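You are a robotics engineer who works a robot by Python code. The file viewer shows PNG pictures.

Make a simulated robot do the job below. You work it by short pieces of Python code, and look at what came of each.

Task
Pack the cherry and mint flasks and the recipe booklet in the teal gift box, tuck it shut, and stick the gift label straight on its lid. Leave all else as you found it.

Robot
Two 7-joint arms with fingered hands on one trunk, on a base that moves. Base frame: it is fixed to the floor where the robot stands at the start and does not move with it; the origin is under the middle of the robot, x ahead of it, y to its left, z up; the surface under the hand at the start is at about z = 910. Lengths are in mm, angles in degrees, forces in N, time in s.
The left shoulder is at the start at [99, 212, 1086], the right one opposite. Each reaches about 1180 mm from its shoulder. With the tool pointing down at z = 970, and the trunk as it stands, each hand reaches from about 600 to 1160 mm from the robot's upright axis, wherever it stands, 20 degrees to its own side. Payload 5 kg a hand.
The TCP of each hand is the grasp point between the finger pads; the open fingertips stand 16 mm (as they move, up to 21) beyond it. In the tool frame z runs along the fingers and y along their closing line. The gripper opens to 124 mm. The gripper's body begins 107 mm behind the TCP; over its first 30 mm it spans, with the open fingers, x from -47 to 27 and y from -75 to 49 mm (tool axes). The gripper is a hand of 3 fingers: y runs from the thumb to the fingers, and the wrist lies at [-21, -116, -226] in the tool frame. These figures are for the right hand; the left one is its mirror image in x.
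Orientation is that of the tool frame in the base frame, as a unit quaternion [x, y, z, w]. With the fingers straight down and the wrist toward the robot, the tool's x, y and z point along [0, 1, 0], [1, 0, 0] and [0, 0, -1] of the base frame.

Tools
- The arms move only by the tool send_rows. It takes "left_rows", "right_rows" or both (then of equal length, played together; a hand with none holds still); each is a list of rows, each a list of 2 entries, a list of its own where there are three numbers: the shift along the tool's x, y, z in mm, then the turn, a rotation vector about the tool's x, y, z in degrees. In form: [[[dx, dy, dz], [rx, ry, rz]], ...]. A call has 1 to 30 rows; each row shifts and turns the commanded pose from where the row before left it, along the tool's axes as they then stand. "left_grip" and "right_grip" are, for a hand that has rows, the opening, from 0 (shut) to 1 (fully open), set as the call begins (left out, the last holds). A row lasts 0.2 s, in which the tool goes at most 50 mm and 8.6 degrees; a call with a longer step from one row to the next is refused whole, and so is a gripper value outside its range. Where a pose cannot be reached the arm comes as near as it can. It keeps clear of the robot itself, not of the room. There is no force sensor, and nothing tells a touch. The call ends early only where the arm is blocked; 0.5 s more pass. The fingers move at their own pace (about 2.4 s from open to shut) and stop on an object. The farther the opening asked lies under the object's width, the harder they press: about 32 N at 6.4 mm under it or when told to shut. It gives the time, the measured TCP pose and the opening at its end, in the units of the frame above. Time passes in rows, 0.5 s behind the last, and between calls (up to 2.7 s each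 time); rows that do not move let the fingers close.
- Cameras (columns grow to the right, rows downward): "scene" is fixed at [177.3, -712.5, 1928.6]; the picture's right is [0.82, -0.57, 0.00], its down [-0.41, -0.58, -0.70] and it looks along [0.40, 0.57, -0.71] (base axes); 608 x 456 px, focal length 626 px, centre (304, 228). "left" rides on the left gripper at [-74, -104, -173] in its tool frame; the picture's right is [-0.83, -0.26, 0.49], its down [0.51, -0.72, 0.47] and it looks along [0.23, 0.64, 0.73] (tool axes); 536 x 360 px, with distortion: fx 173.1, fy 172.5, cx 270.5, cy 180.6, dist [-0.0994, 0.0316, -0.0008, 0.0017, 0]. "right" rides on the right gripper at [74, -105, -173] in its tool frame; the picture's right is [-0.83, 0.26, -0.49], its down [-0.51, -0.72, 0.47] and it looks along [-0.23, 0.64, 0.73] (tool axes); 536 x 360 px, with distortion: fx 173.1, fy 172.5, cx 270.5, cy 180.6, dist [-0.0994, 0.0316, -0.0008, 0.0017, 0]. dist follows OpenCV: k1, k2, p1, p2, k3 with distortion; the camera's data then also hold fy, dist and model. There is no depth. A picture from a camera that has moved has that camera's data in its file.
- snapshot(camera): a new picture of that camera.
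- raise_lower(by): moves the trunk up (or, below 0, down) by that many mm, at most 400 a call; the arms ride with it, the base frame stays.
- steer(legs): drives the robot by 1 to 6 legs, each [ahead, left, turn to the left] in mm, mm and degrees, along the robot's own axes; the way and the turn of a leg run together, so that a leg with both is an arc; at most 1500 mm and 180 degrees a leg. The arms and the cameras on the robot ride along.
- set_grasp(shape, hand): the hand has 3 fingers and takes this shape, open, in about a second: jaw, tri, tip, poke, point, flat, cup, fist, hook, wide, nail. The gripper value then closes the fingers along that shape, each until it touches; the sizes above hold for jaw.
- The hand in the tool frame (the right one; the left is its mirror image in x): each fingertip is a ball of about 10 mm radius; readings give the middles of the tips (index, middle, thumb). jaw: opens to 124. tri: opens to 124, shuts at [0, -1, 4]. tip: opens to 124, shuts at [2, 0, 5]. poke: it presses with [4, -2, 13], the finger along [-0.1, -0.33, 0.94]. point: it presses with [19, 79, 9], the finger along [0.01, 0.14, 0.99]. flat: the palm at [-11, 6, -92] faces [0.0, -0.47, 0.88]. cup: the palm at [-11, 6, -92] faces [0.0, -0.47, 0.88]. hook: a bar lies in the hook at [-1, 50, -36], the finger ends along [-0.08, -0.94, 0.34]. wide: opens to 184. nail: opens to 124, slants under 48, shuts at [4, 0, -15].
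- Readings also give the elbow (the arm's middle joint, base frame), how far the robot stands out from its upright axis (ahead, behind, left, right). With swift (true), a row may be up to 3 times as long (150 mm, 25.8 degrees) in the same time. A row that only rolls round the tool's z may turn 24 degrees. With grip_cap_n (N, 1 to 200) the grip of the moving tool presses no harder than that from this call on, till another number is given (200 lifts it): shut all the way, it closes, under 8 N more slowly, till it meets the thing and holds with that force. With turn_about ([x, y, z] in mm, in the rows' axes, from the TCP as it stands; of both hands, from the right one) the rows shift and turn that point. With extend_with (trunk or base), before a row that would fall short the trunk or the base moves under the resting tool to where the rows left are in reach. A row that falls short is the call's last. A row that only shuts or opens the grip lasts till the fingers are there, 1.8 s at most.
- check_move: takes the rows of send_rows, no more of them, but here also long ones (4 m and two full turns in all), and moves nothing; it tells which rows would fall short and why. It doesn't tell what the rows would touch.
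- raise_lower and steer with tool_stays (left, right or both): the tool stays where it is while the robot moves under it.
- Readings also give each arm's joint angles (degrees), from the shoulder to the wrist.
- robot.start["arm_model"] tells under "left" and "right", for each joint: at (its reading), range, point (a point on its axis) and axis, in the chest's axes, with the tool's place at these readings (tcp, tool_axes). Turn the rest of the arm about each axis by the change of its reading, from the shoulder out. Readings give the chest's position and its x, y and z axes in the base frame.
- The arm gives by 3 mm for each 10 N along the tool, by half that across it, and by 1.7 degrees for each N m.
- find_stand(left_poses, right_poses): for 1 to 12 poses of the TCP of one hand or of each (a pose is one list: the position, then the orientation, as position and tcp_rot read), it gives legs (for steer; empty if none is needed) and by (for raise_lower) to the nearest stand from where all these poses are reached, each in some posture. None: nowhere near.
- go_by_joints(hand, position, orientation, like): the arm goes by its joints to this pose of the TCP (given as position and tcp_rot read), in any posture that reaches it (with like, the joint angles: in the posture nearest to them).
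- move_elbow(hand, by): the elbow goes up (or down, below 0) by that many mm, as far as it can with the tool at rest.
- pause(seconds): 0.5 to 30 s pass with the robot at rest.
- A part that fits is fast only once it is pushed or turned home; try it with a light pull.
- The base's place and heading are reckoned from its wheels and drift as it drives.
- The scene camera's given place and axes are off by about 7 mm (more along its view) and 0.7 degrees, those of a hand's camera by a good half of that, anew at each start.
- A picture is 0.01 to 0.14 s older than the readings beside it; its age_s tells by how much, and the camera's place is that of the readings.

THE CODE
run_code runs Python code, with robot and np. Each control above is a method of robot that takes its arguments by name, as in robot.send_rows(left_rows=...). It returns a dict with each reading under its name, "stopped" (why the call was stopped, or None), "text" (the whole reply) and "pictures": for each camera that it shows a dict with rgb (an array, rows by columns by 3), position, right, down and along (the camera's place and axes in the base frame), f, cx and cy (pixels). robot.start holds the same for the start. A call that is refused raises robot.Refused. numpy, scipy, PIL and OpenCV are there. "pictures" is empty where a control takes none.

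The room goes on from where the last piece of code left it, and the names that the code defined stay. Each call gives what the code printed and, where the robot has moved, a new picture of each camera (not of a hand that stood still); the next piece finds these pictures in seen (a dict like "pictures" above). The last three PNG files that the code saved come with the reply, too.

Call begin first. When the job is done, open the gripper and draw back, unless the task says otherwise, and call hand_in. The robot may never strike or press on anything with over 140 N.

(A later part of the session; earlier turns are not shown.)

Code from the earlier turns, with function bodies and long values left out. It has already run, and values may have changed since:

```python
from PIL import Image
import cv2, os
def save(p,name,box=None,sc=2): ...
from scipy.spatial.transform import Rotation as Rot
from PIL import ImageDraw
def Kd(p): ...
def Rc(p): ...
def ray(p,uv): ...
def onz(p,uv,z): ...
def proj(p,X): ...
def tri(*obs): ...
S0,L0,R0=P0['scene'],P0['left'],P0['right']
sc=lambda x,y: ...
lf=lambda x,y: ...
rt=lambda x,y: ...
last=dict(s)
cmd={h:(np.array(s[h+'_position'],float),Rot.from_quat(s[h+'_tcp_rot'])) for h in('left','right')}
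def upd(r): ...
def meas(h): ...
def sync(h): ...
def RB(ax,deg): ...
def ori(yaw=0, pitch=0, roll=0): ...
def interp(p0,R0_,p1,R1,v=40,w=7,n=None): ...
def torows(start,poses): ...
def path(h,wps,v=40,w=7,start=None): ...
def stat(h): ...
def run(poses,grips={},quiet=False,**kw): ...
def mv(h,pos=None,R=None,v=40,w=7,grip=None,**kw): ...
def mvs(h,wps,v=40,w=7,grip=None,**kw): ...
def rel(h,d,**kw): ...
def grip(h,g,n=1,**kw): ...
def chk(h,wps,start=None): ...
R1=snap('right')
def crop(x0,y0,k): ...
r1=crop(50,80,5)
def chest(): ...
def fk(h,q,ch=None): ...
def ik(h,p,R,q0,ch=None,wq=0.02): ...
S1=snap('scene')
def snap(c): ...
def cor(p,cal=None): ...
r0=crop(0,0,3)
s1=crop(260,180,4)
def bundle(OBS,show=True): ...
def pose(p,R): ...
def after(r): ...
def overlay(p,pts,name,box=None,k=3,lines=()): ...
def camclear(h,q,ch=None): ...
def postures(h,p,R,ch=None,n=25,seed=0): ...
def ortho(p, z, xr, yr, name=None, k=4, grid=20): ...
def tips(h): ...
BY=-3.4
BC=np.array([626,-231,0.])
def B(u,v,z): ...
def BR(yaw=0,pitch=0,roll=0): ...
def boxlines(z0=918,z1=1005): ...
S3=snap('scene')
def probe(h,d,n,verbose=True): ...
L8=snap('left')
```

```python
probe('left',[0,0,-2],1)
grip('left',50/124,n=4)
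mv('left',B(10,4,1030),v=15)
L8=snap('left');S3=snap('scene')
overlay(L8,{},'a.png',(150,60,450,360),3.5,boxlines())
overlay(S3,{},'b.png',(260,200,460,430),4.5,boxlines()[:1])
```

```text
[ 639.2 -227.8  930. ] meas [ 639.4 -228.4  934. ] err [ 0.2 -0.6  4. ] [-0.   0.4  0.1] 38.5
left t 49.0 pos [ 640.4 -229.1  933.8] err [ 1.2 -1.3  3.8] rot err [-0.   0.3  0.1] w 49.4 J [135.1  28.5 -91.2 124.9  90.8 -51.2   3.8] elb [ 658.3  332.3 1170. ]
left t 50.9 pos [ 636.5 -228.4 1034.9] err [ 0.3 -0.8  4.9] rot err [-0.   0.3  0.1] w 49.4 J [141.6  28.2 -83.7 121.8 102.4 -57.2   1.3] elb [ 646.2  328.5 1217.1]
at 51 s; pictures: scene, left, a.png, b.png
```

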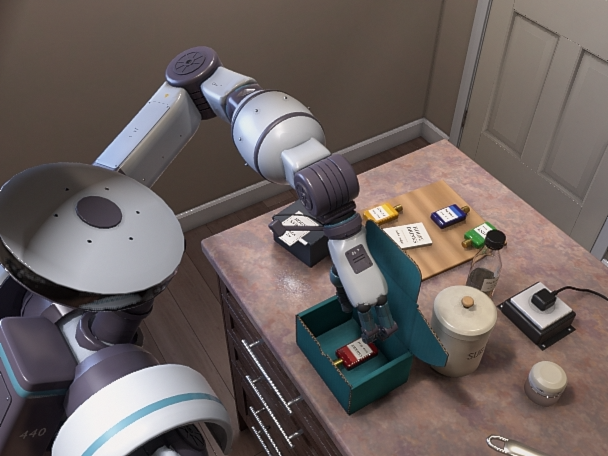

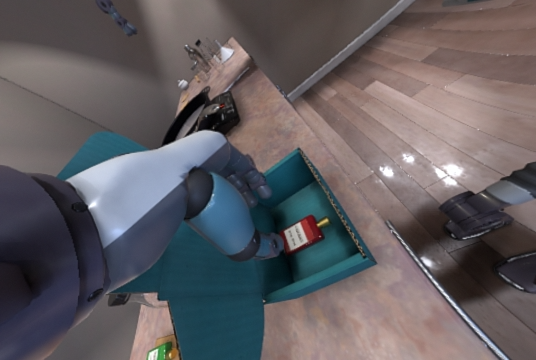

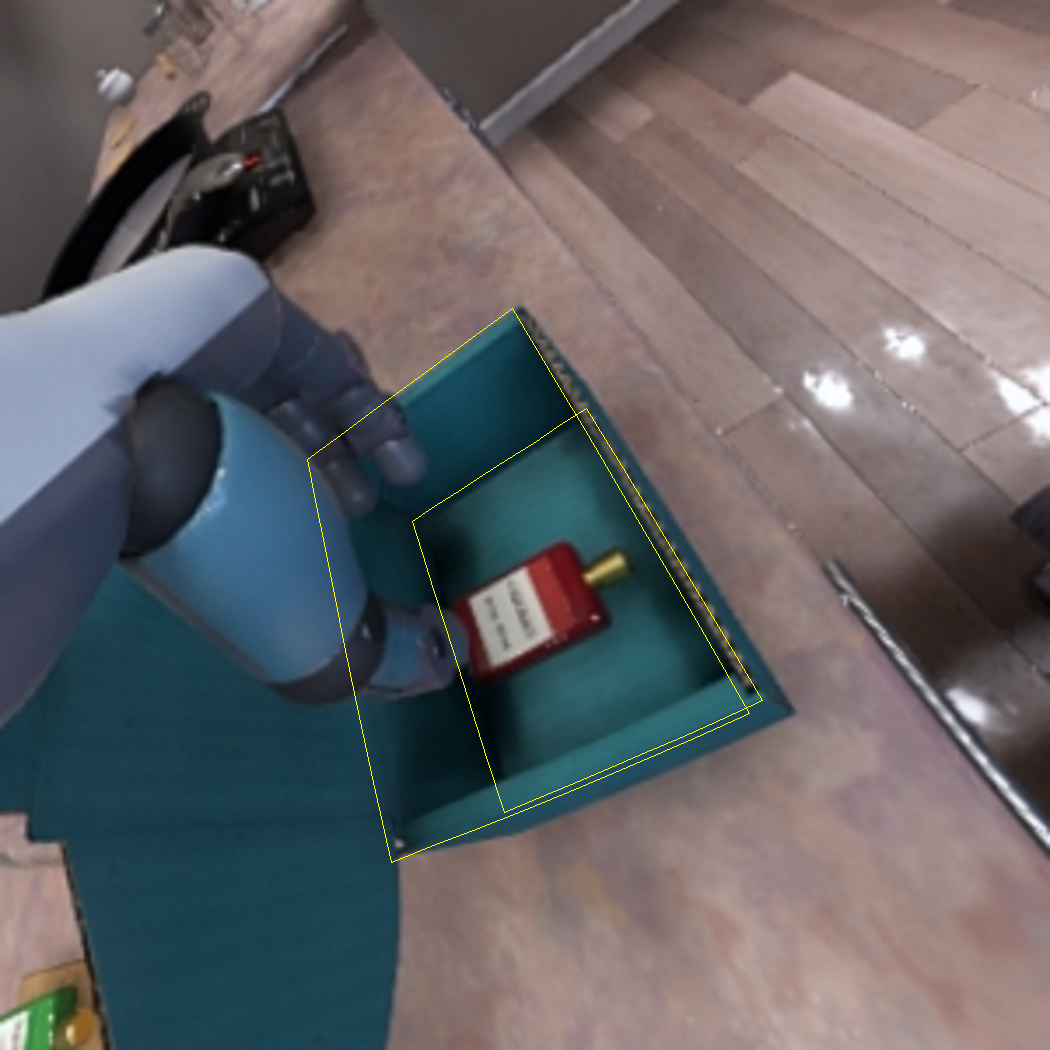

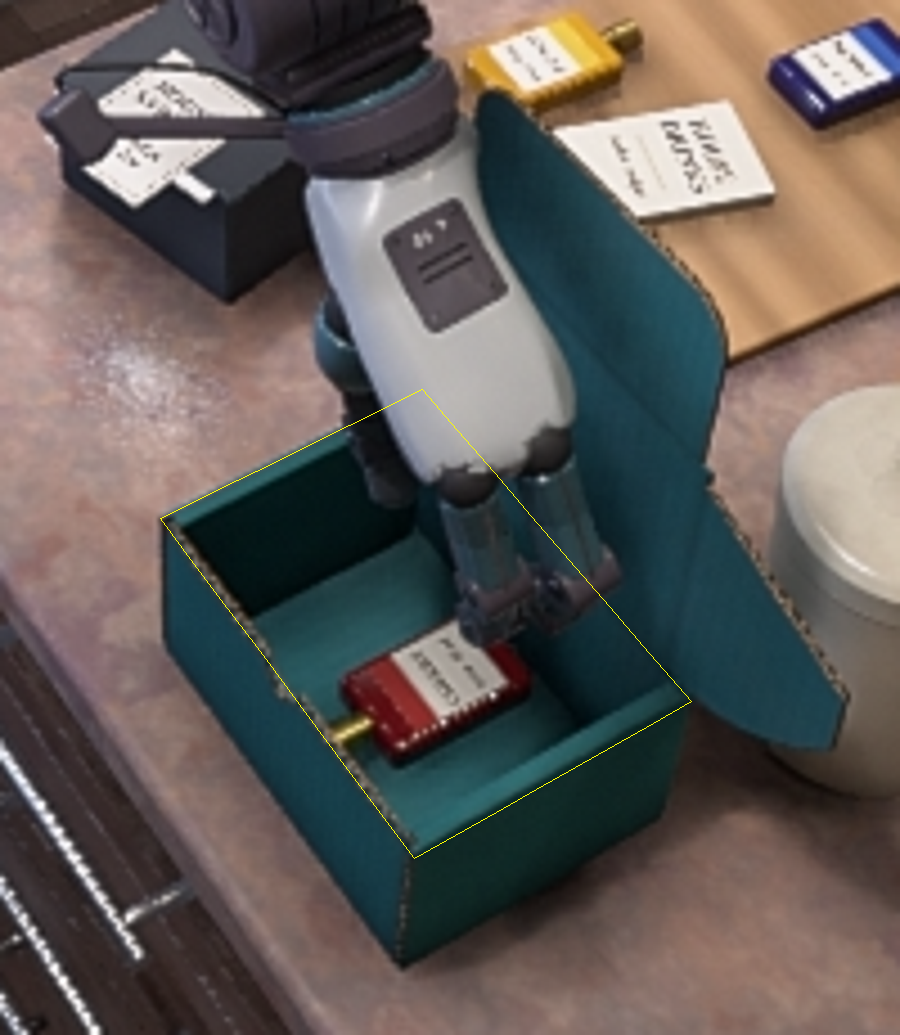

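```python
mvs('left',[(B(-10,5,1070),BR(-90,6)),([620,30,1100],BR(-90)),([780,60,1120],ori(-35))])
S=snap('scene');cam=cor(S)
# turn the hand so that its y-z plane faces the scene camera
p=np.array([780,60,1120.]);view=(p-cam['position']);view/=np.linalg.norm(view)
yv=np.cross(view,[0,0,1]);yv/=np.linalg.norm(yv);zv=np.cross(view,yv)
Rside=Rot.from_matrix(np.stack([view,yv,zv],1));print(Rside.as_matrix().round(2).tolist())
chk('left',[(p,Rside)])
```

```text
left t 55.0 pos [ 779.5   60.2 1122.7] err [-0.5  0.2  2.7] rot err [-0.2  0.6  0.3] w 49.4 J [149.3  56.2 -82.6 117.6  96.3 -75.   30.9] elb [ 496.6  508.3 1206.5]
[[0.47, 0.79, -0.39], [0.61, -0.61, -0.5], [-0.64, 0.0, -0.77]]
every row is in reach
left fingertips at the last pose, as now bent (base frame): [[801.0, 30.0, 1125.0], [813.0, 45.0, 1109.0], [750.0, 79.0, 1120.0]]
at 55 s; pictures: scene, left
```

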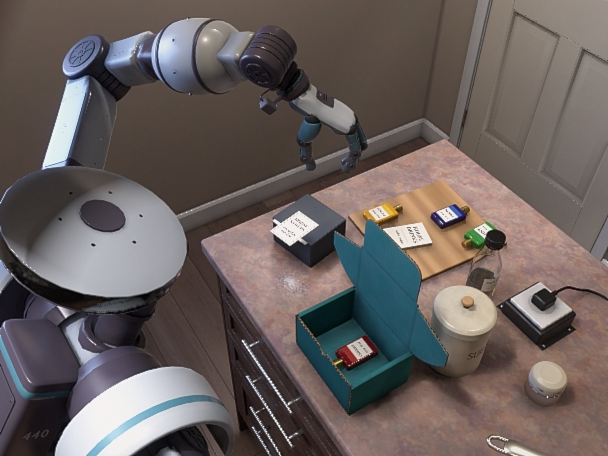

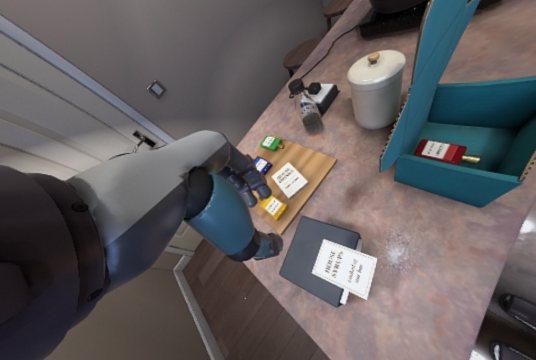

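```python
mv('left',[760,40,1200],Rside)
def handview(label,k=3.2):
    S=snap('scene');p,R=meas('left')
    lines=[[p+R.apply([0,y,z]) for z in(20,-140)] for y in range(-80,121,40)]+[[p+R.apply([0,y,z]) for y in(-80,120)] for z in range(20,-141,-40)]
    c_=proj(cor(S),p)[0].astype(int)
    overlay(S,{'tcp':p},'t.png',(c_[0]-75,c_[1]-110,c_[0]+85,c_[1]+25),k,lines)
    im=Image.open('t.png').copy();ImageDraw.Draw(im).text((5,5),label,fill=(255,255,255));print(label,last['left_grip_width'],last['left_fingertips']);return im
def sheet(ims,name,nc=3):
    w,h=ims[0].size;o=Image.new('RGB',(w*nc,h*((len(ims)+nc-1)//nc)))
    for i,im in enumerate(ims): o.paste(im,((i%nc)*w,(i//nc)*h))
    o.save(name)
def shape(h,sh):
    c0=dict(cmd);r=upd(robot.set_grasp(shape=sh,hand=h))
    if r['stopped']: print('STOPPED',r['stopped'])
ims=[]
grip('left',0,n=1,quiet=True);grip('left',0,n=3,quiet=True);ims.append(handview('jaw shut'))
for sh in('poke','point','flat'):
    shape('left',sh);ims.append(handview(sh))
shape('left','tip');grip('left',0,n=1,quiet=True);grip('left',0,n=6,quiet=True);ims.append(handview('tip shut'))
shape('left','nail');grip('left',70/124,n=8,quiet=True);ims.append(handview('nail 70'))
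os.remove('t.png');sheet(ims,'a.png')
```

```text
left t 56.8 pos [ 759.9   39.3 1204. ] err [-0.1 -0.7  4. ] rot err [0.  0.1 0.1] w 49.4 J [140.   58.8 -73.7 105.7 128.  -67.6  28.2] elb [ 492.2  524.1 1171.3]
jaw shut 0.1 [[-8.5, 4.4, 5.1], [14.9, 2.9, 3.1], [1.0, -6.2, 1.9]]
poke 0.1 [[-3.6, 3.2, 5.4], [13.5, -4.0, -51.2], [-20.5, 1.2, -42.6]]
point 0.1 [[-18.5, 79.1, -0.9], [14.3, -10.0, -62.6], [-23.2, 40.6, -33.0]]
flat 119.1 [[-17.0, 117.2, -28.7], [14.1, 120.8, -14.0], [-52.8, 69.0, -58.7]]
tip shut 0.0 [[-5.1, 6.1, 4.8], [12.7, -3.2, -71.3], [-0.3, -7.1, 3.5]]
nail 70 70.6 [[0.3, 44.3, 3.5], [13.2, -5.0, -56.5], [2.1, -46.5, 2.9]]
at 74 s; pictures: scene, left, a.png
```

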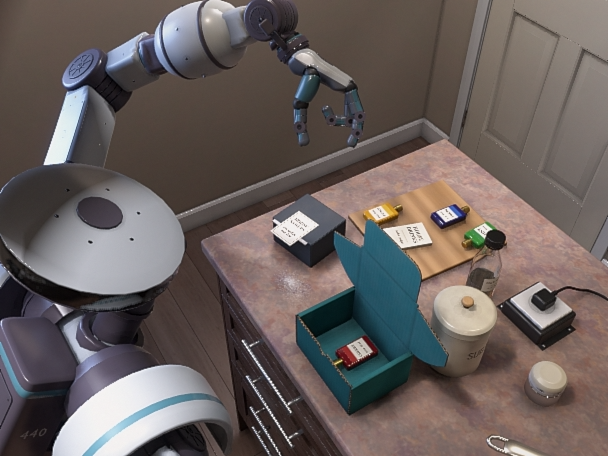

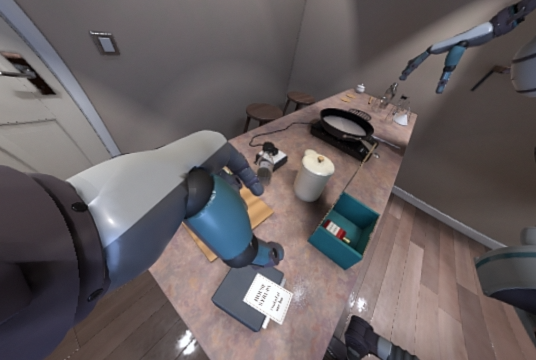

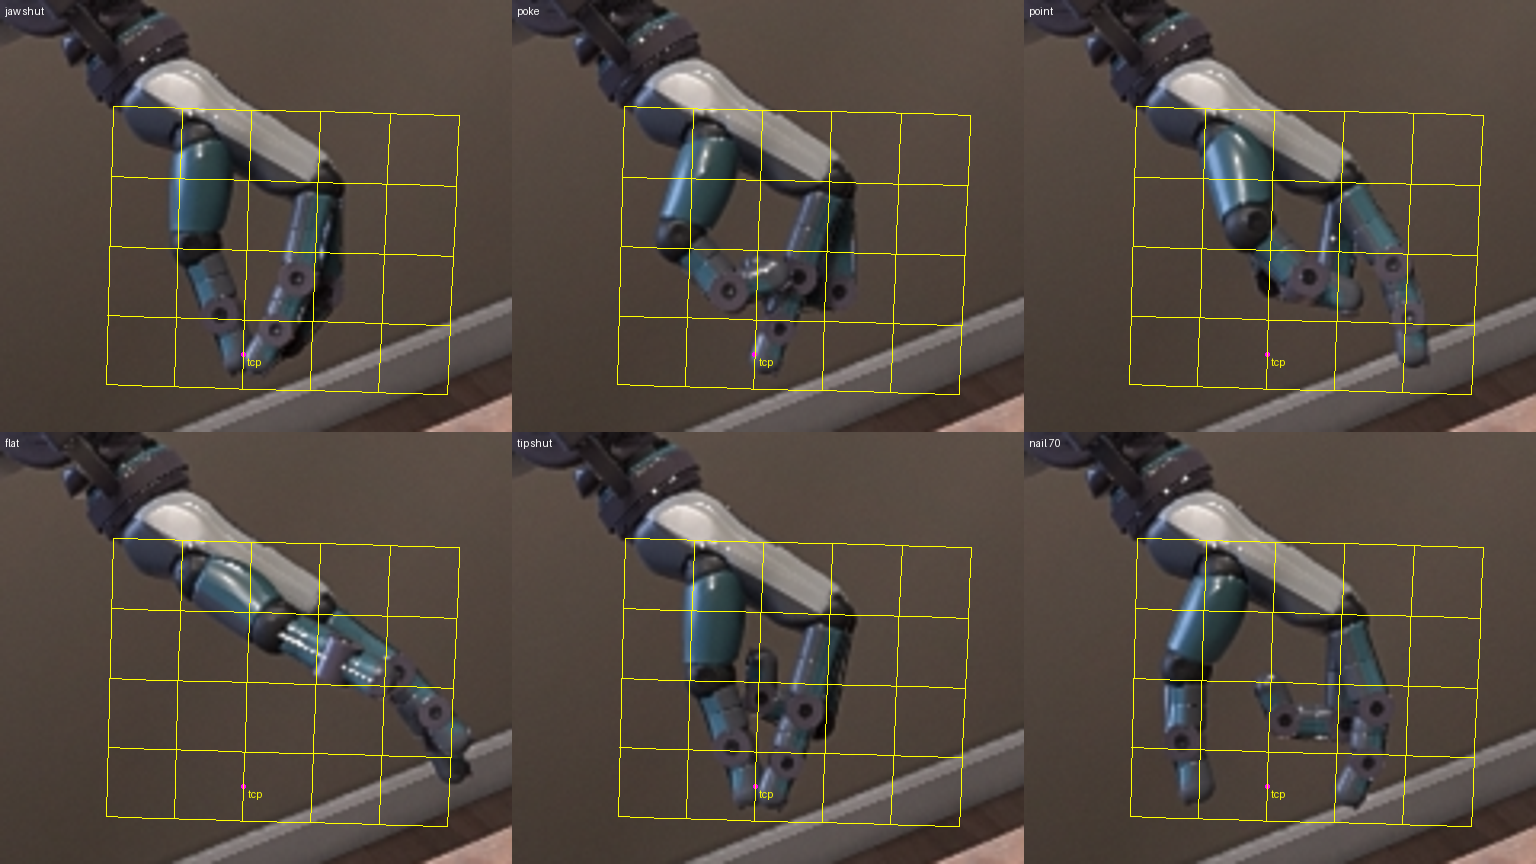

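```python
def toB(X): return RB('z',-BY).apply(np.array(X)-BC)
l8=crop(150,60,3.5);s3=crop(260,200,4.5)
X,e=tri((cor(L8),l8(509,612)),(cor(S3),s3(448,680)));print('label centre',toB(X),e)
X,e=tri((cor(L8),l8(612,567)),(cor(S3),s3(346,730)));print('cap',toB(X),e)
shape('left','tip')
grip('left',58/124,n=6);print(last['left_fingertips'])
mvs('left',[([700,30,1130],ori(-50)),([620,0,1100],BR(-90)),(B(-5,7,1050),BR(-90,6))])
L9=snap('left');S4=snap('scene')
overlay(L9,{},'a.png',(150,60,450,360),3.5,boxlines())
```

```text
label centre [ 20.2   3.  933.9] [1.3, 1.3]
cap [-31.    6.4 932.2] [4.0, 4.0]
left t 78.2 pos [ 759.8   39.5 1204.1] err [-0.2 -0.5  4.1] rot err [0.2 0.1 0.2] w 58.3 J [140.1  58.8 -73.7 105.7 128.  -67.7  28.2] elb [ 494.9  525.7 1168. ]
[[0.2, 38.5, 5.1], [12.9, -3.7, -56.8], [0.5, -40.3, 3.8]]
left t 82.5 pos [ 623.1 -224.2 1052.3] err [ 1.7 -0.5  2.3] rot err [0.5 0.4 0.3] w 58.3 J [140.8  28.  -80.  122.7 102.8 -60.7   3.4] elb [ 647.6  325.5 1213.6]
at 82 s; pictures: scene, left, a.png
```

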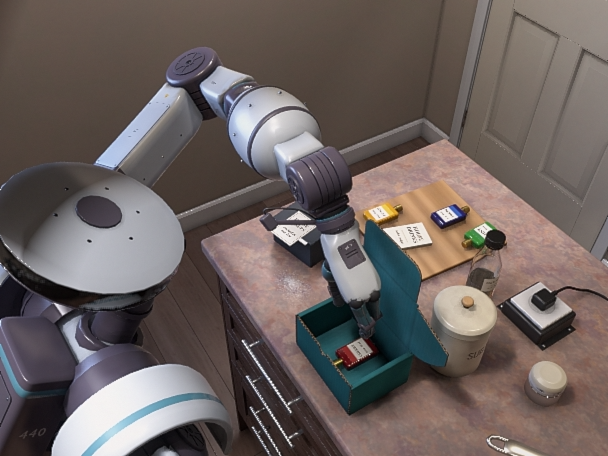

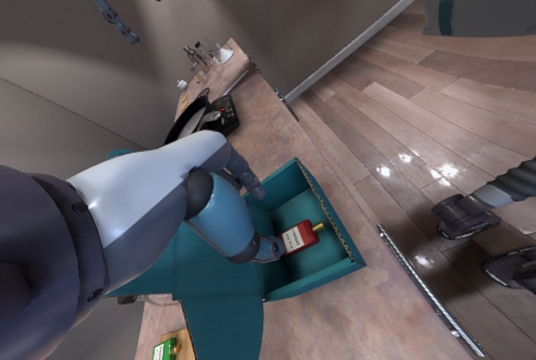

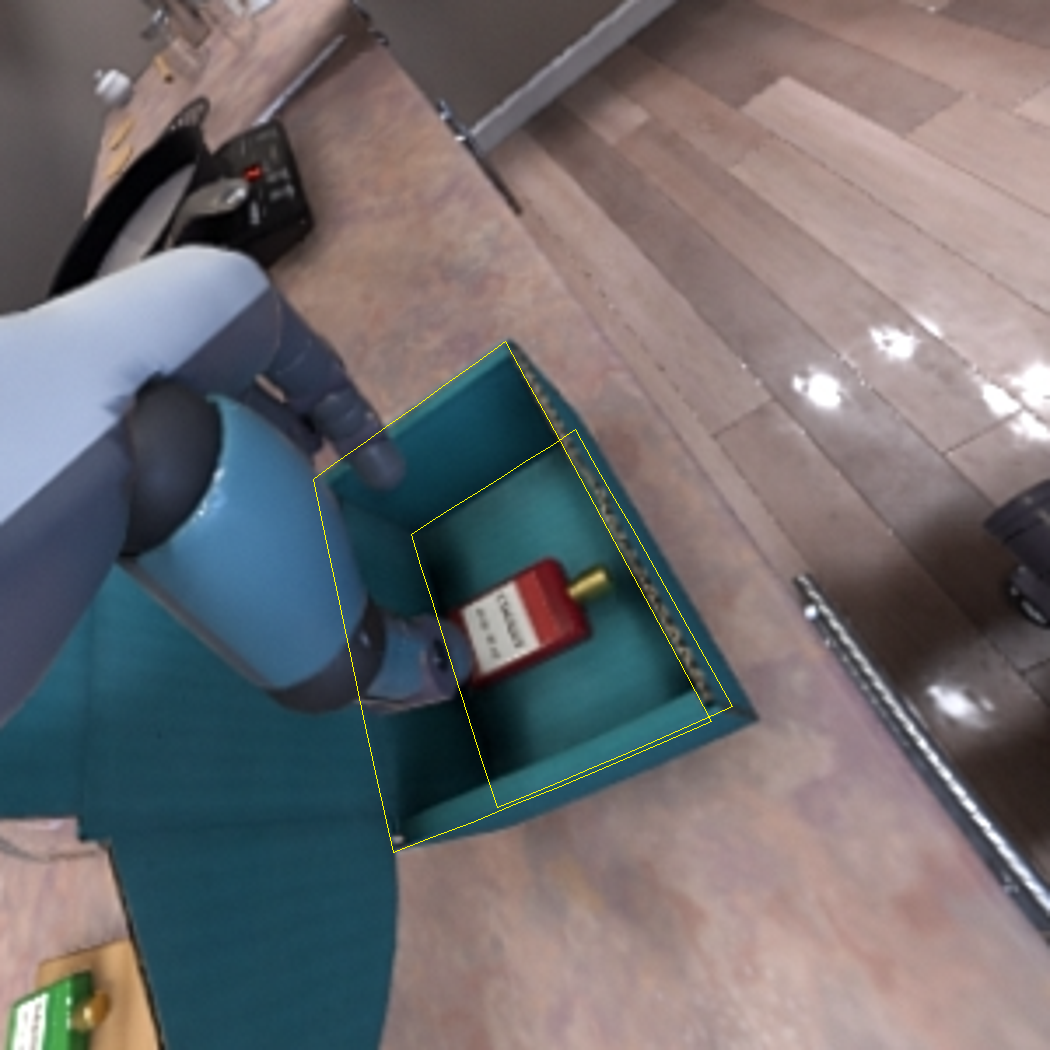

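```python
mvs('left',[(B(10,4,1000),None,20),(B(11,4,950),None,15),(B(11,4,930),None,7)])
grip('left',0,n=1,grip_cap_n=12);grip('left',0,n=2);print(last['left_fingertips'])
mv('left',B(11,4,942),v=6)
mv('left',B(12,-15,942),BR(-90,6,-12),v=6,w=3)
mv('left',B(13,-33,940),BR(-90,6,-17),v=6,w=3)
L9=snap('left');S4=snap('scene')
overlay(L9,{},'a.png',(150,60,450,360),3.5,boxlines())
overlay(S4,{},'b.png',(260,200,460,430),4.5,boxlines()[:1])
```

```text
left t 85.0 pos [ 636.5 -227.5  932. ] err [-0.7  0.2  2. ] rot err [0.2 0.3 0.1] w 58.3 J [134.1  28.4 -87.3 125.3  90.9 -54.9   4.5] elb [ 662.4  331.4 1145.1]
left t 86.5 pos [ 636.1 -227.2  932.3] err [-1.1  0.5  2.3] rot err [0.1 0.3 0.1] w 40.0 J [134.1  28.4 -87.2 125.4  90.9 -54.9   4.5] elb [ 662.6  327.  1143. ]
left t 87.1 pos [ 636.1 -227.2  932.4] err [-1.1  0.5  2.4] rot err [0.1 0.3 0.1] w 39.6 J [134.1  28.4 -87.2 125.4  90.9 -54.9   4.5] elb [ 658.5  327.2 1142.7]
[[-1.7, 29.1, 4.9], [13.0, -5.1, -69.2], [0.1, -31.3, 3.3]]
left t 87.9 pos [ 636.3 -228.3  944.8] err [-0.9 -0.6  2.8] rot err [0.2 0.3 0.1] w 39.4 J [134.7  28.4 -86.2 125.   92.3 -55.7   4.2] elb [ 661.7  330.6 1148.9]
left t 89.4 pos [ 636.4 -247.   945.1] err [-0.7 -0.3  3.1] rot err [0.3 0.2 0.3] w 39.4 J [128.9  31.6 -84.3 126.9  88.4 -45.8   2.5] elb [ 652.5  354.2 1105.1]
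left t 90.4 pos [ 635.8 -265.6  942.3] err [-1.2 -0.9  2.3] rot err [0.1 0.2 0.3] w 39.4 J [125.8  31.4 -83.6 126.8  85.3 -41.4   2.7] elb [ 653.9  353.8 1080.1]
at 90 s; pictures: scene, left, a.png, b.png
```

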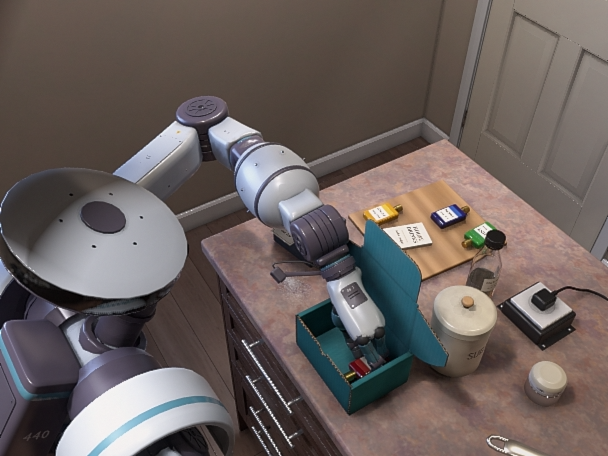

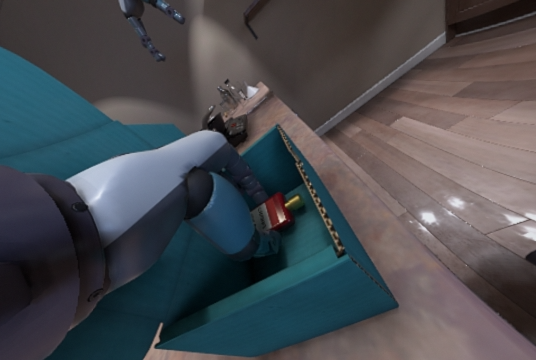

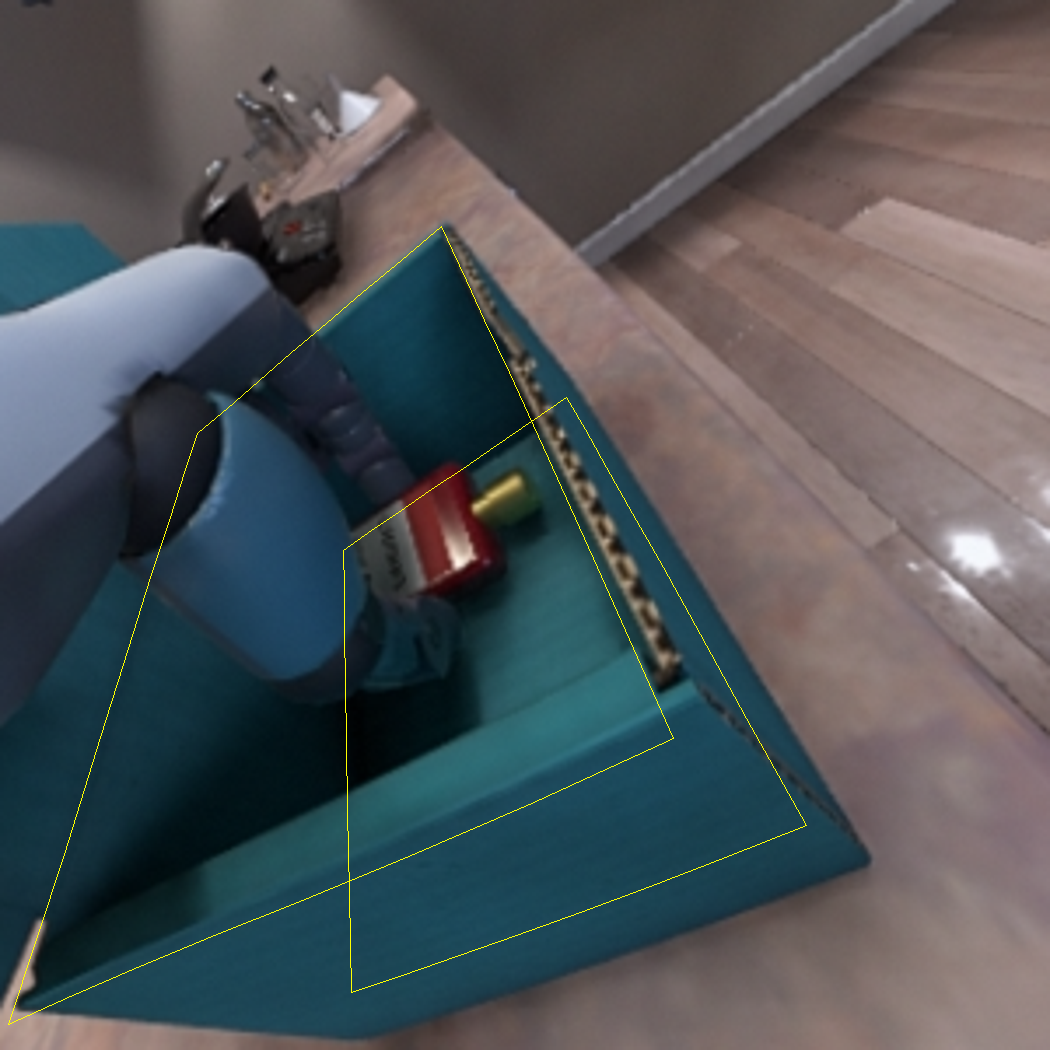

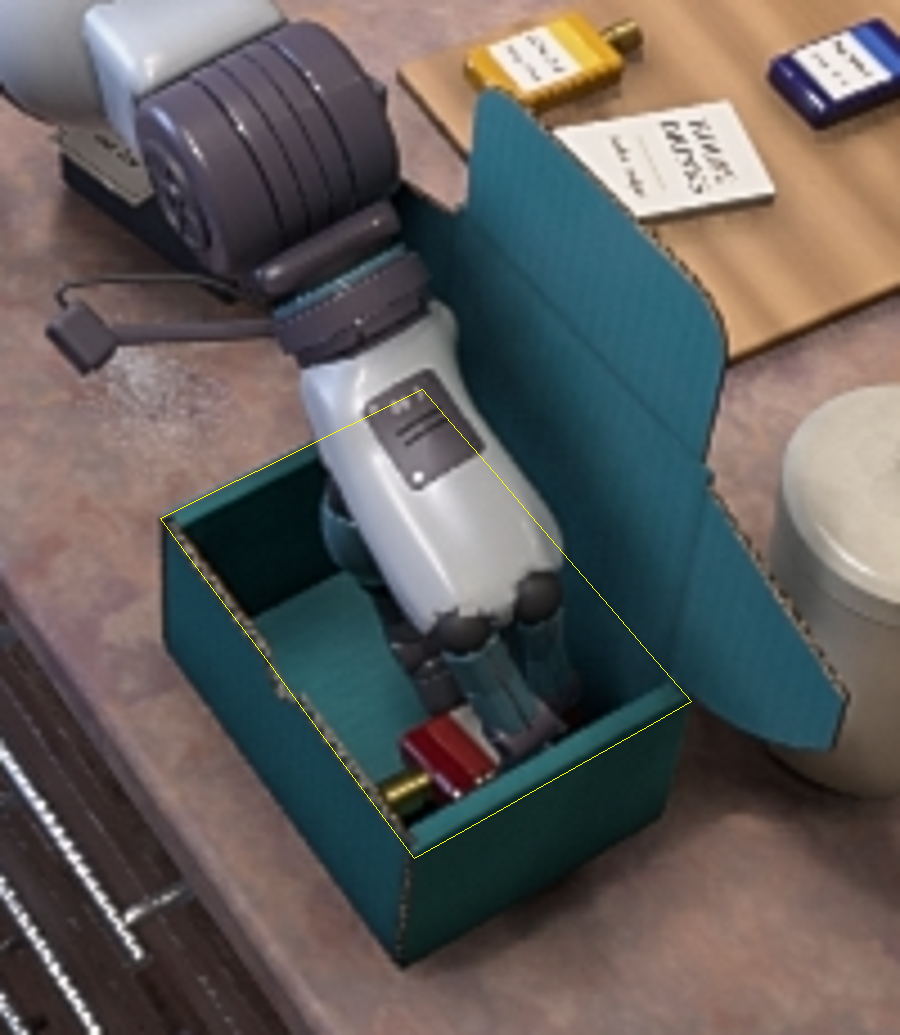

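```python
rel('left',[0,0,-2])
grip('left',49/124,n=4)
mvs('left',[(B(12,-27,965),None,8),(B(5,0,1010),BR(-90,6,-8),15),(B(-5,5,1060),BR(-90,6),20)])
L9=snap('left');S4=snap('scene')
overlay(L9,{},'a.png',(150,60,450,360),3.5,boxlines())
overlay(S4,{},'b.png',(260,200,460,430),4.5,boxlines()[:1])
```

```text
left t 90.9 pos [ 637.3 -263.8  940. ] err [0.3 0.9 2. ] rot err [-0.   0.2  0.4] w 39.4 J [125.7  31.5 -83.7 126.8  85.1 -41.3   2.7] elb [ 655.1  355.7 1081.5]
left t 92.9 pos [ 637.1 -263.7  940.1] err [0.1 1.  2.1] rot err [-0.   0.2  0.4] w 50.4 J [125.7  31.5 -83.7 126.8  85.1 -41.3   2.7] elb [ 655.1  355.7 1081.5]
left t 95.8 pos [ 621.4 -226.2 1063.7] err [ 0.1 -0.5  3.7] rot err [0.1 0.3 0.2] w 48.3 J [143.6  27.7 -78.4 121.7 105.5 -61.6   3.5] elb [ 647.1  321.6 1214.2]
at 96 s; pictures: scene, left, a.png, b.png
```

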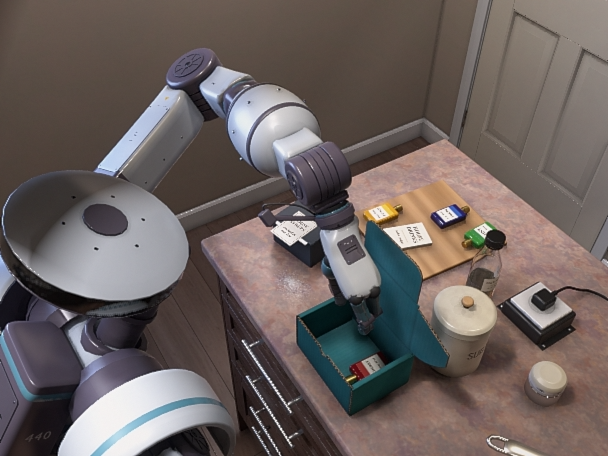

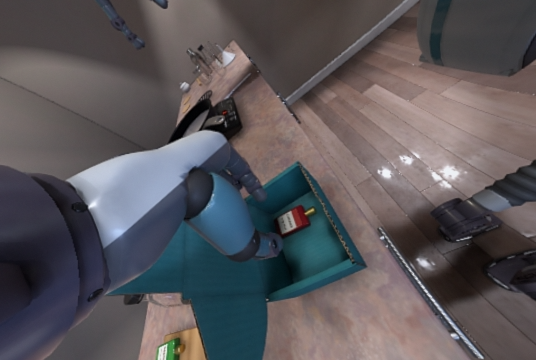

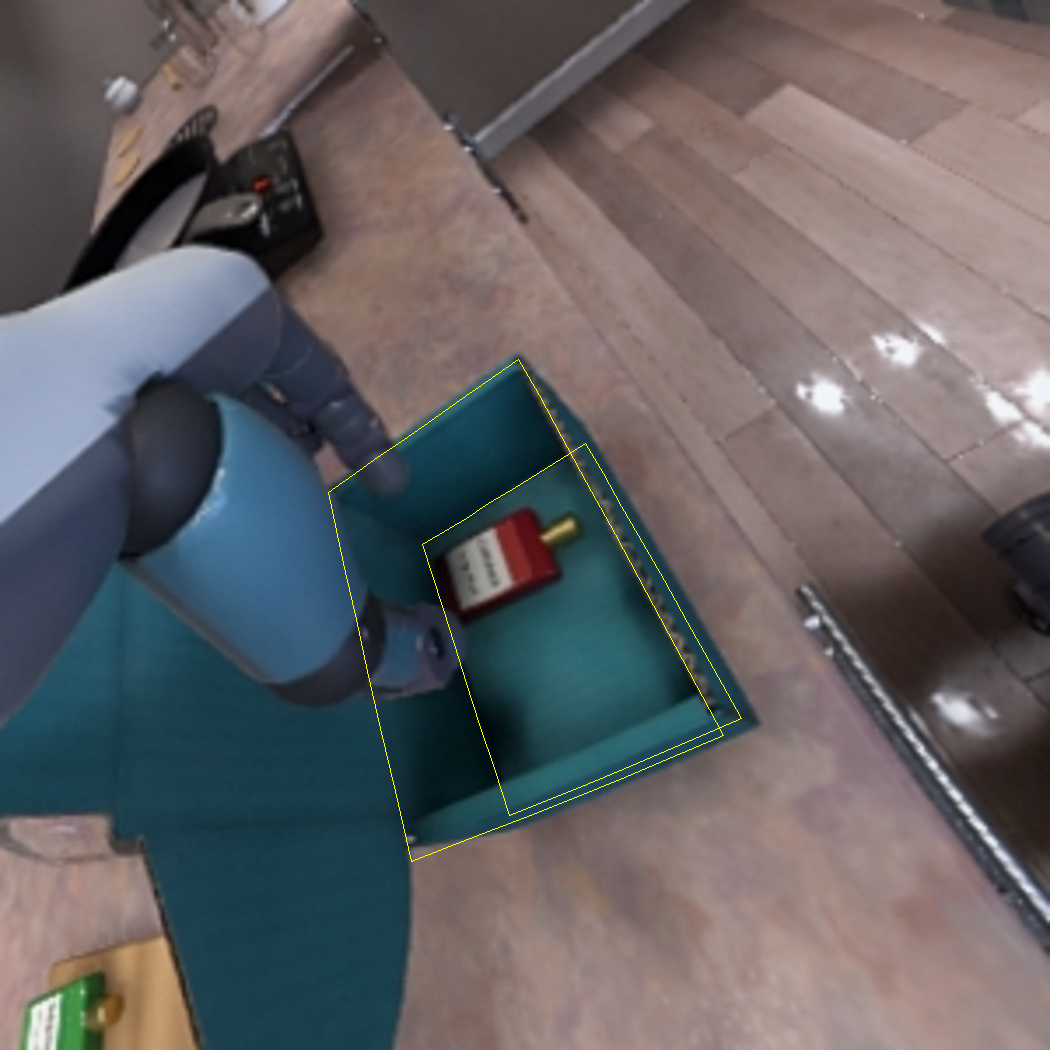

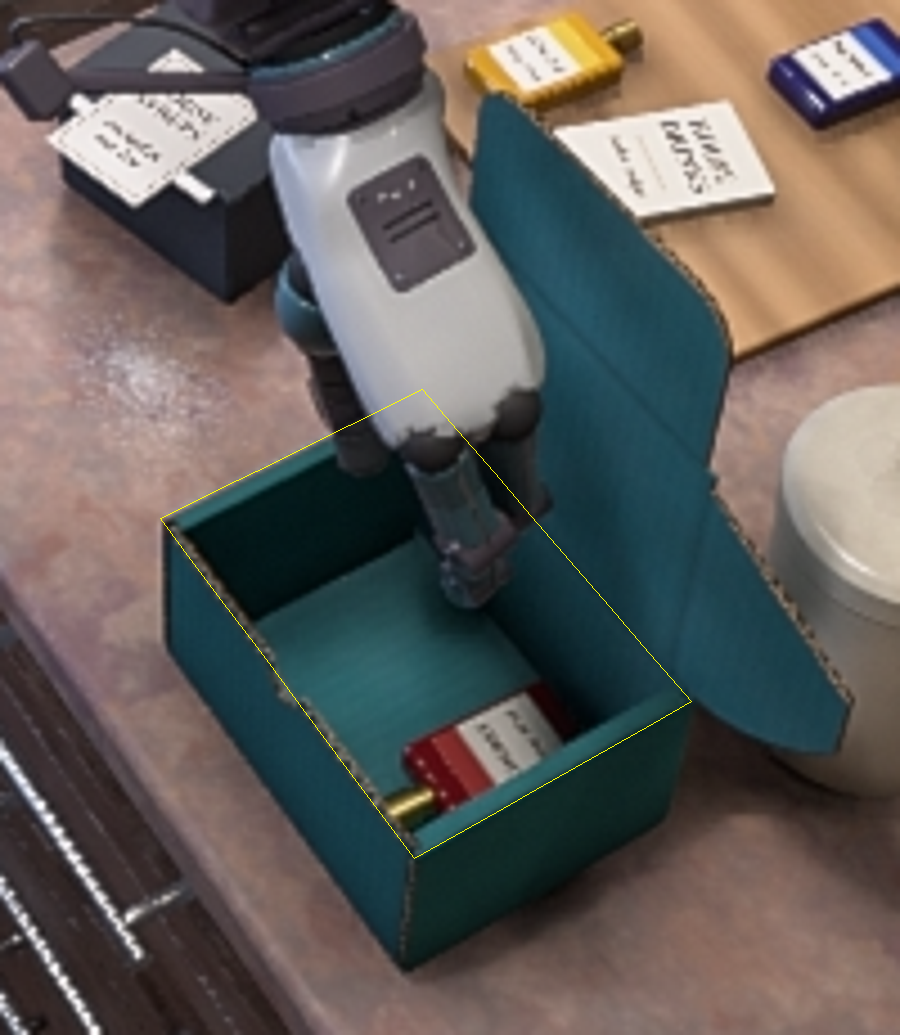

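```python
BC=np.array([626,-232.5,0.])
def segd(P,a,b):
    t=np.clip((P-a)@(b-a)/((b-a)@(b-a)),0,1);return np.linalg.norm(P-a-t*(b-a))
mvs('left',[([620,20,1100],BR(-90)),([850,20,1100],ori(-20)),([1030,-40,1080],ori(40)),([1054,-100,1050],ori(75))],grip=60/124)
q=np.array(last['left_joint angles'])
for z in(1030,939):
    q,e,a=ik('left',np.array([1054,-145,z]),ori(89),q);pts=fk('left',q)[2]
    print(q,e,a,pts[3],pts[4],pts[5],'bottle',segd(np.array([936,-250,1090.]),pts[4],pts[5]),'lid',segd(np.array([693,-156,1200.]),pts[3],pts[4]),segd(np.array([693,-156,1200.]),pts[4],pts[5]),segd(np.array([693,-156,1200.]),pts[1],pts[3]))
chk('left',[([1054,-145,1030],ori(89)),([1054,-145,938],ori(89))])
```

```text
left t 103.4 pos [1053.7  -99.3 1051.9] err [-0.3  0.7  1.9] rot err [-0.2  0.5  0.1] w 56.9 J [ 144.1   -0.1  -99.    48.5   76.2 -113.7  114.3] elb [ 683.2   96.4 1225.4]
[ 143.6  -13.  -110.8   28.5   88.1 -115.   120.1] 0.005911939257436252 0.0022968864198516345 [ 670.2   -6.7 1209.6] [ 798.4  -71.  1236.3] [1030.6 -260.4 1255.5] bottle 168.2266717113426 lid 125.84674458160401 140.20534940689566 151.33594979949802
[ 139.   -10.  -111.5   36.2   87.9 -110.8  127.4] 0.002582669320131924 0.0005046956202580196 [ 685.5   17.3 1174.2] [ 811.3  -56.1 1182. ] [1030.6 -260.4 1164.5] bottle 97.20673508104723 lid 147.3621999359067 155.8793669573712 175.3517963201754
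every row is in reach
left fingertips at the last pose, as now bent (base frame): [[1054.0, -104.0, 935.0], [1040.0, -149.0, 997.0], [1052.0, -184.0, 936.0]]
at 103 s; pictures: scene, left
```

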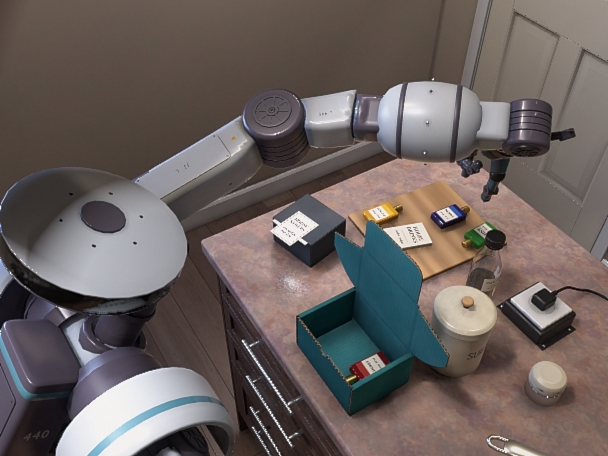

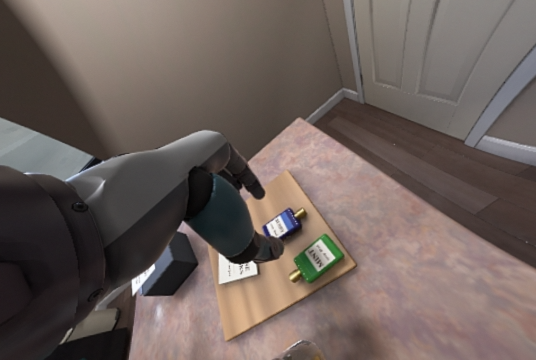

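```python
L10=snap('left')
cap,e=tri((cor(S1),s1(945,229)),(cor(R1),r1(835,205)),(cor(R0),r0(678,248)));print(cap,e)
prof=lambda t:np.interp(t,[0,50,90,120,170,230,270,443],[55,45,48,63,69,62,40,50])
def forearm_gap(h,q,P):
    pts=fk(h,q)[2];w=pts[5];a=pts[4]-w;a/=np.linalg.norm(a)
    return min(np.linalg.norm(P-(w+a*t))-prof(t) for t in range(0,300,5))
ring=[cap+[19*np.cos(a),19*np.sin(a),0] for a in np.linspace(0,6.28,12)]
print(min(forearm_gap('left',q,P) for P in ring))
ortho(L10,942,(980,1120),(-200,-20),'a.png',k=5)
mvs('left',[([1054,-145,1020],ori(89)),([1054,-145,975],ori(89),15)])
print(min(forearm_gap('left',last['left_joint angles'],P) for P in ring))
L11=snap('left');S4=snap('scene')
overlay(L11,{str(i):t for i,t in enumerate(tips('left'))},'b.png',(150,120,400,360),4)
```

```text
[ 950.  -245.5 1076.4] [2.2, 1.1, 1.1]
43.58979842839693
left t 104.8 pos [1051.8 -145.1  975.3] err [-2.2 -0.1  0.3] rot err [ 0.2  0.3 -0. ] w 56.9 J [ 140.3  -10.9 -108.3   33.2   85.2 -113.9  124.2] elb [ 679.9    7.4 1182.6]
68.65862228907423
at 105 s; pictures: scene, left, a.png, b.png
```

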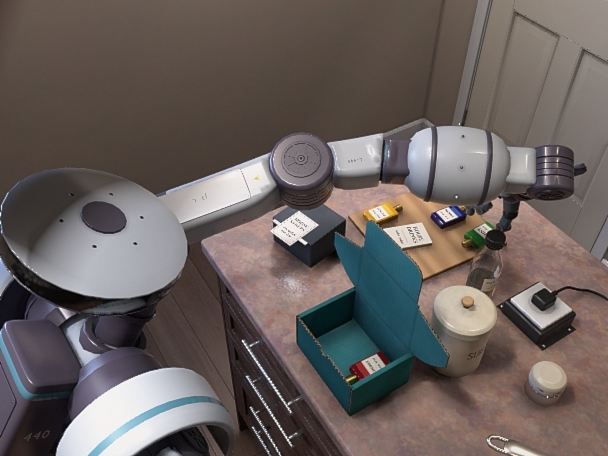

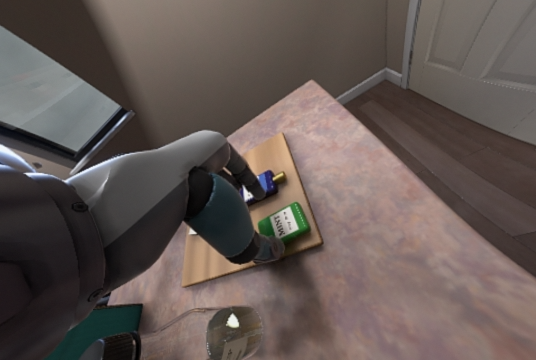

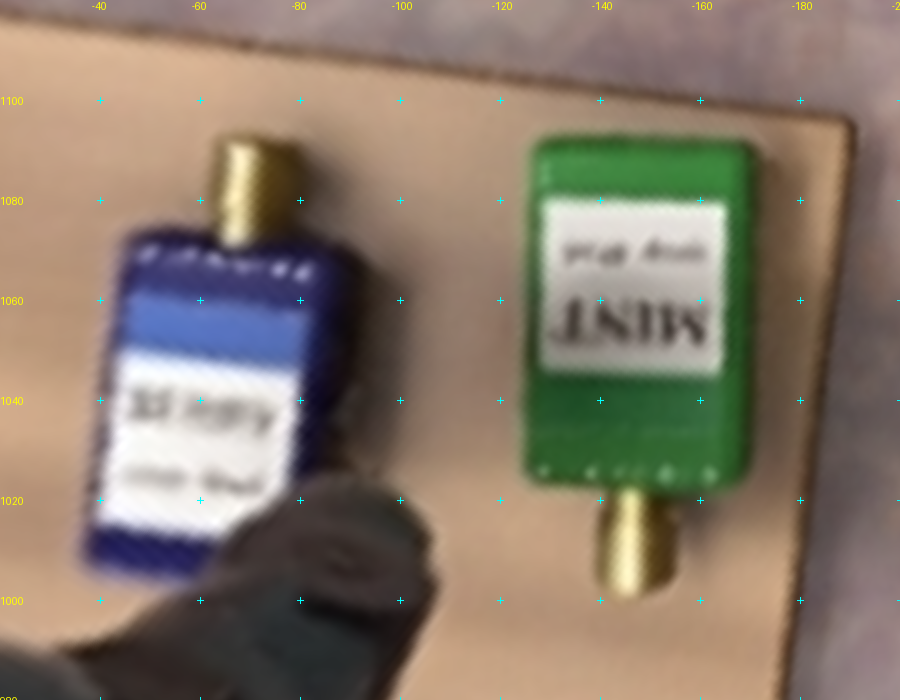

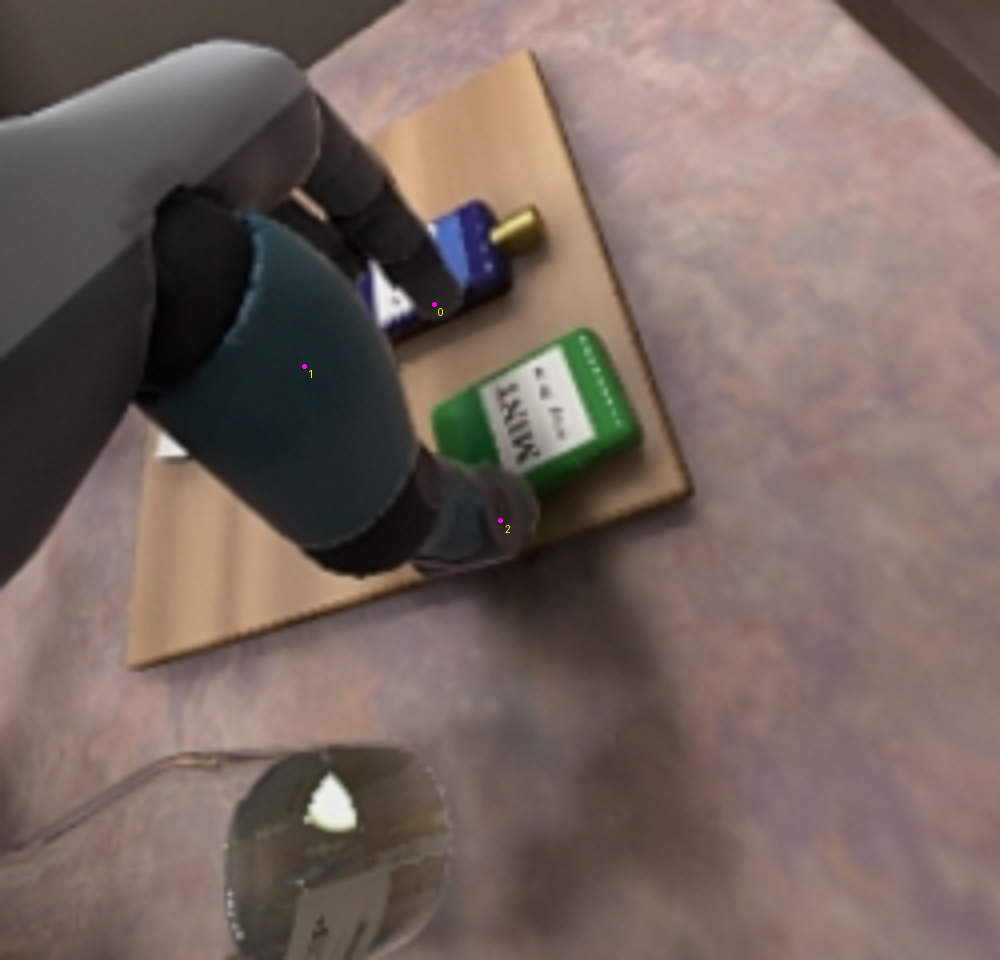

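```python
mvs('left',[([1056,-145.5,950],None,12),([1056,-145.5,937],None,5)])
grip('left',0,n=1,grip_cap_n=20);grip('left',0,n=2);print(last['left_fingertips'])
mv('left',[1056,-145.5,960],v=6)
mv('left',[1050,-130,1020],v=20)
L11=snap('left');S4=snap('scene')
overlay(L11,{},'a.png',(180,120,380,320),5)
overlay(S4,{},'b.png',(420,140,560,280),6)
```

```text
left t 106.3 pos [1056.3 -145.6  938.9] err [ 0.3 -0.1  1.9] rot err [ 0.1  0.3 -0. ] w 56.9 J [ 137.2  -10.3 -105.7   34.2   81.4 -113.2  125.8] elb [ 687.8   11.8 1157.8]
left t 107.8 pos [1056.2 -145.5  939. ] err [0.2 0.  2. ] rot err [ 0.1  0.3 -0. ] w 38.0 J [ 137.2  -10.3 -105.7   34.2   81.5 -113.2  125.8] elb [ 687.8   11.8 1157.8]
left t 108.4 pos [1056.2 -145.5  939. ] err [0.2 0.  2. ] rot err [ 0.1  0.3 -0. ] w 37.5 J [ 137.2  -10.3 -105.7   34.2   81.5 -113.2  125.8] elb [ 687.8   11.8 1157.8]
[[-2.3, 26.2, 4.9], [12.4, -3.2, -69.9], [0.0, -33.8, 4.7]]
left t 109.7 pos [1054.7 -145.6  962.2] err [-1.3 -0.1  2.2] rot err [ 0.1  0.3 -0. ] w 38.1 J [ 138.4  -10.8 -104.9   32.8   81.1 -114.4  124.3] elb [ 682.8    6.4 1165. ]
left t 110.9 pos [1048.2 -131.  1022.7] err [-1.8 -1.   2.7] rot err [ 0.1  0.3 -0. ] w 38.1 J [ 144.3   -9.3 -109.5   34.8   88.  -115.4  122.9] elb [ 674.1   23.6 1209.8]
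at 111 s; pictures: scene, left, a.png, b.png
```

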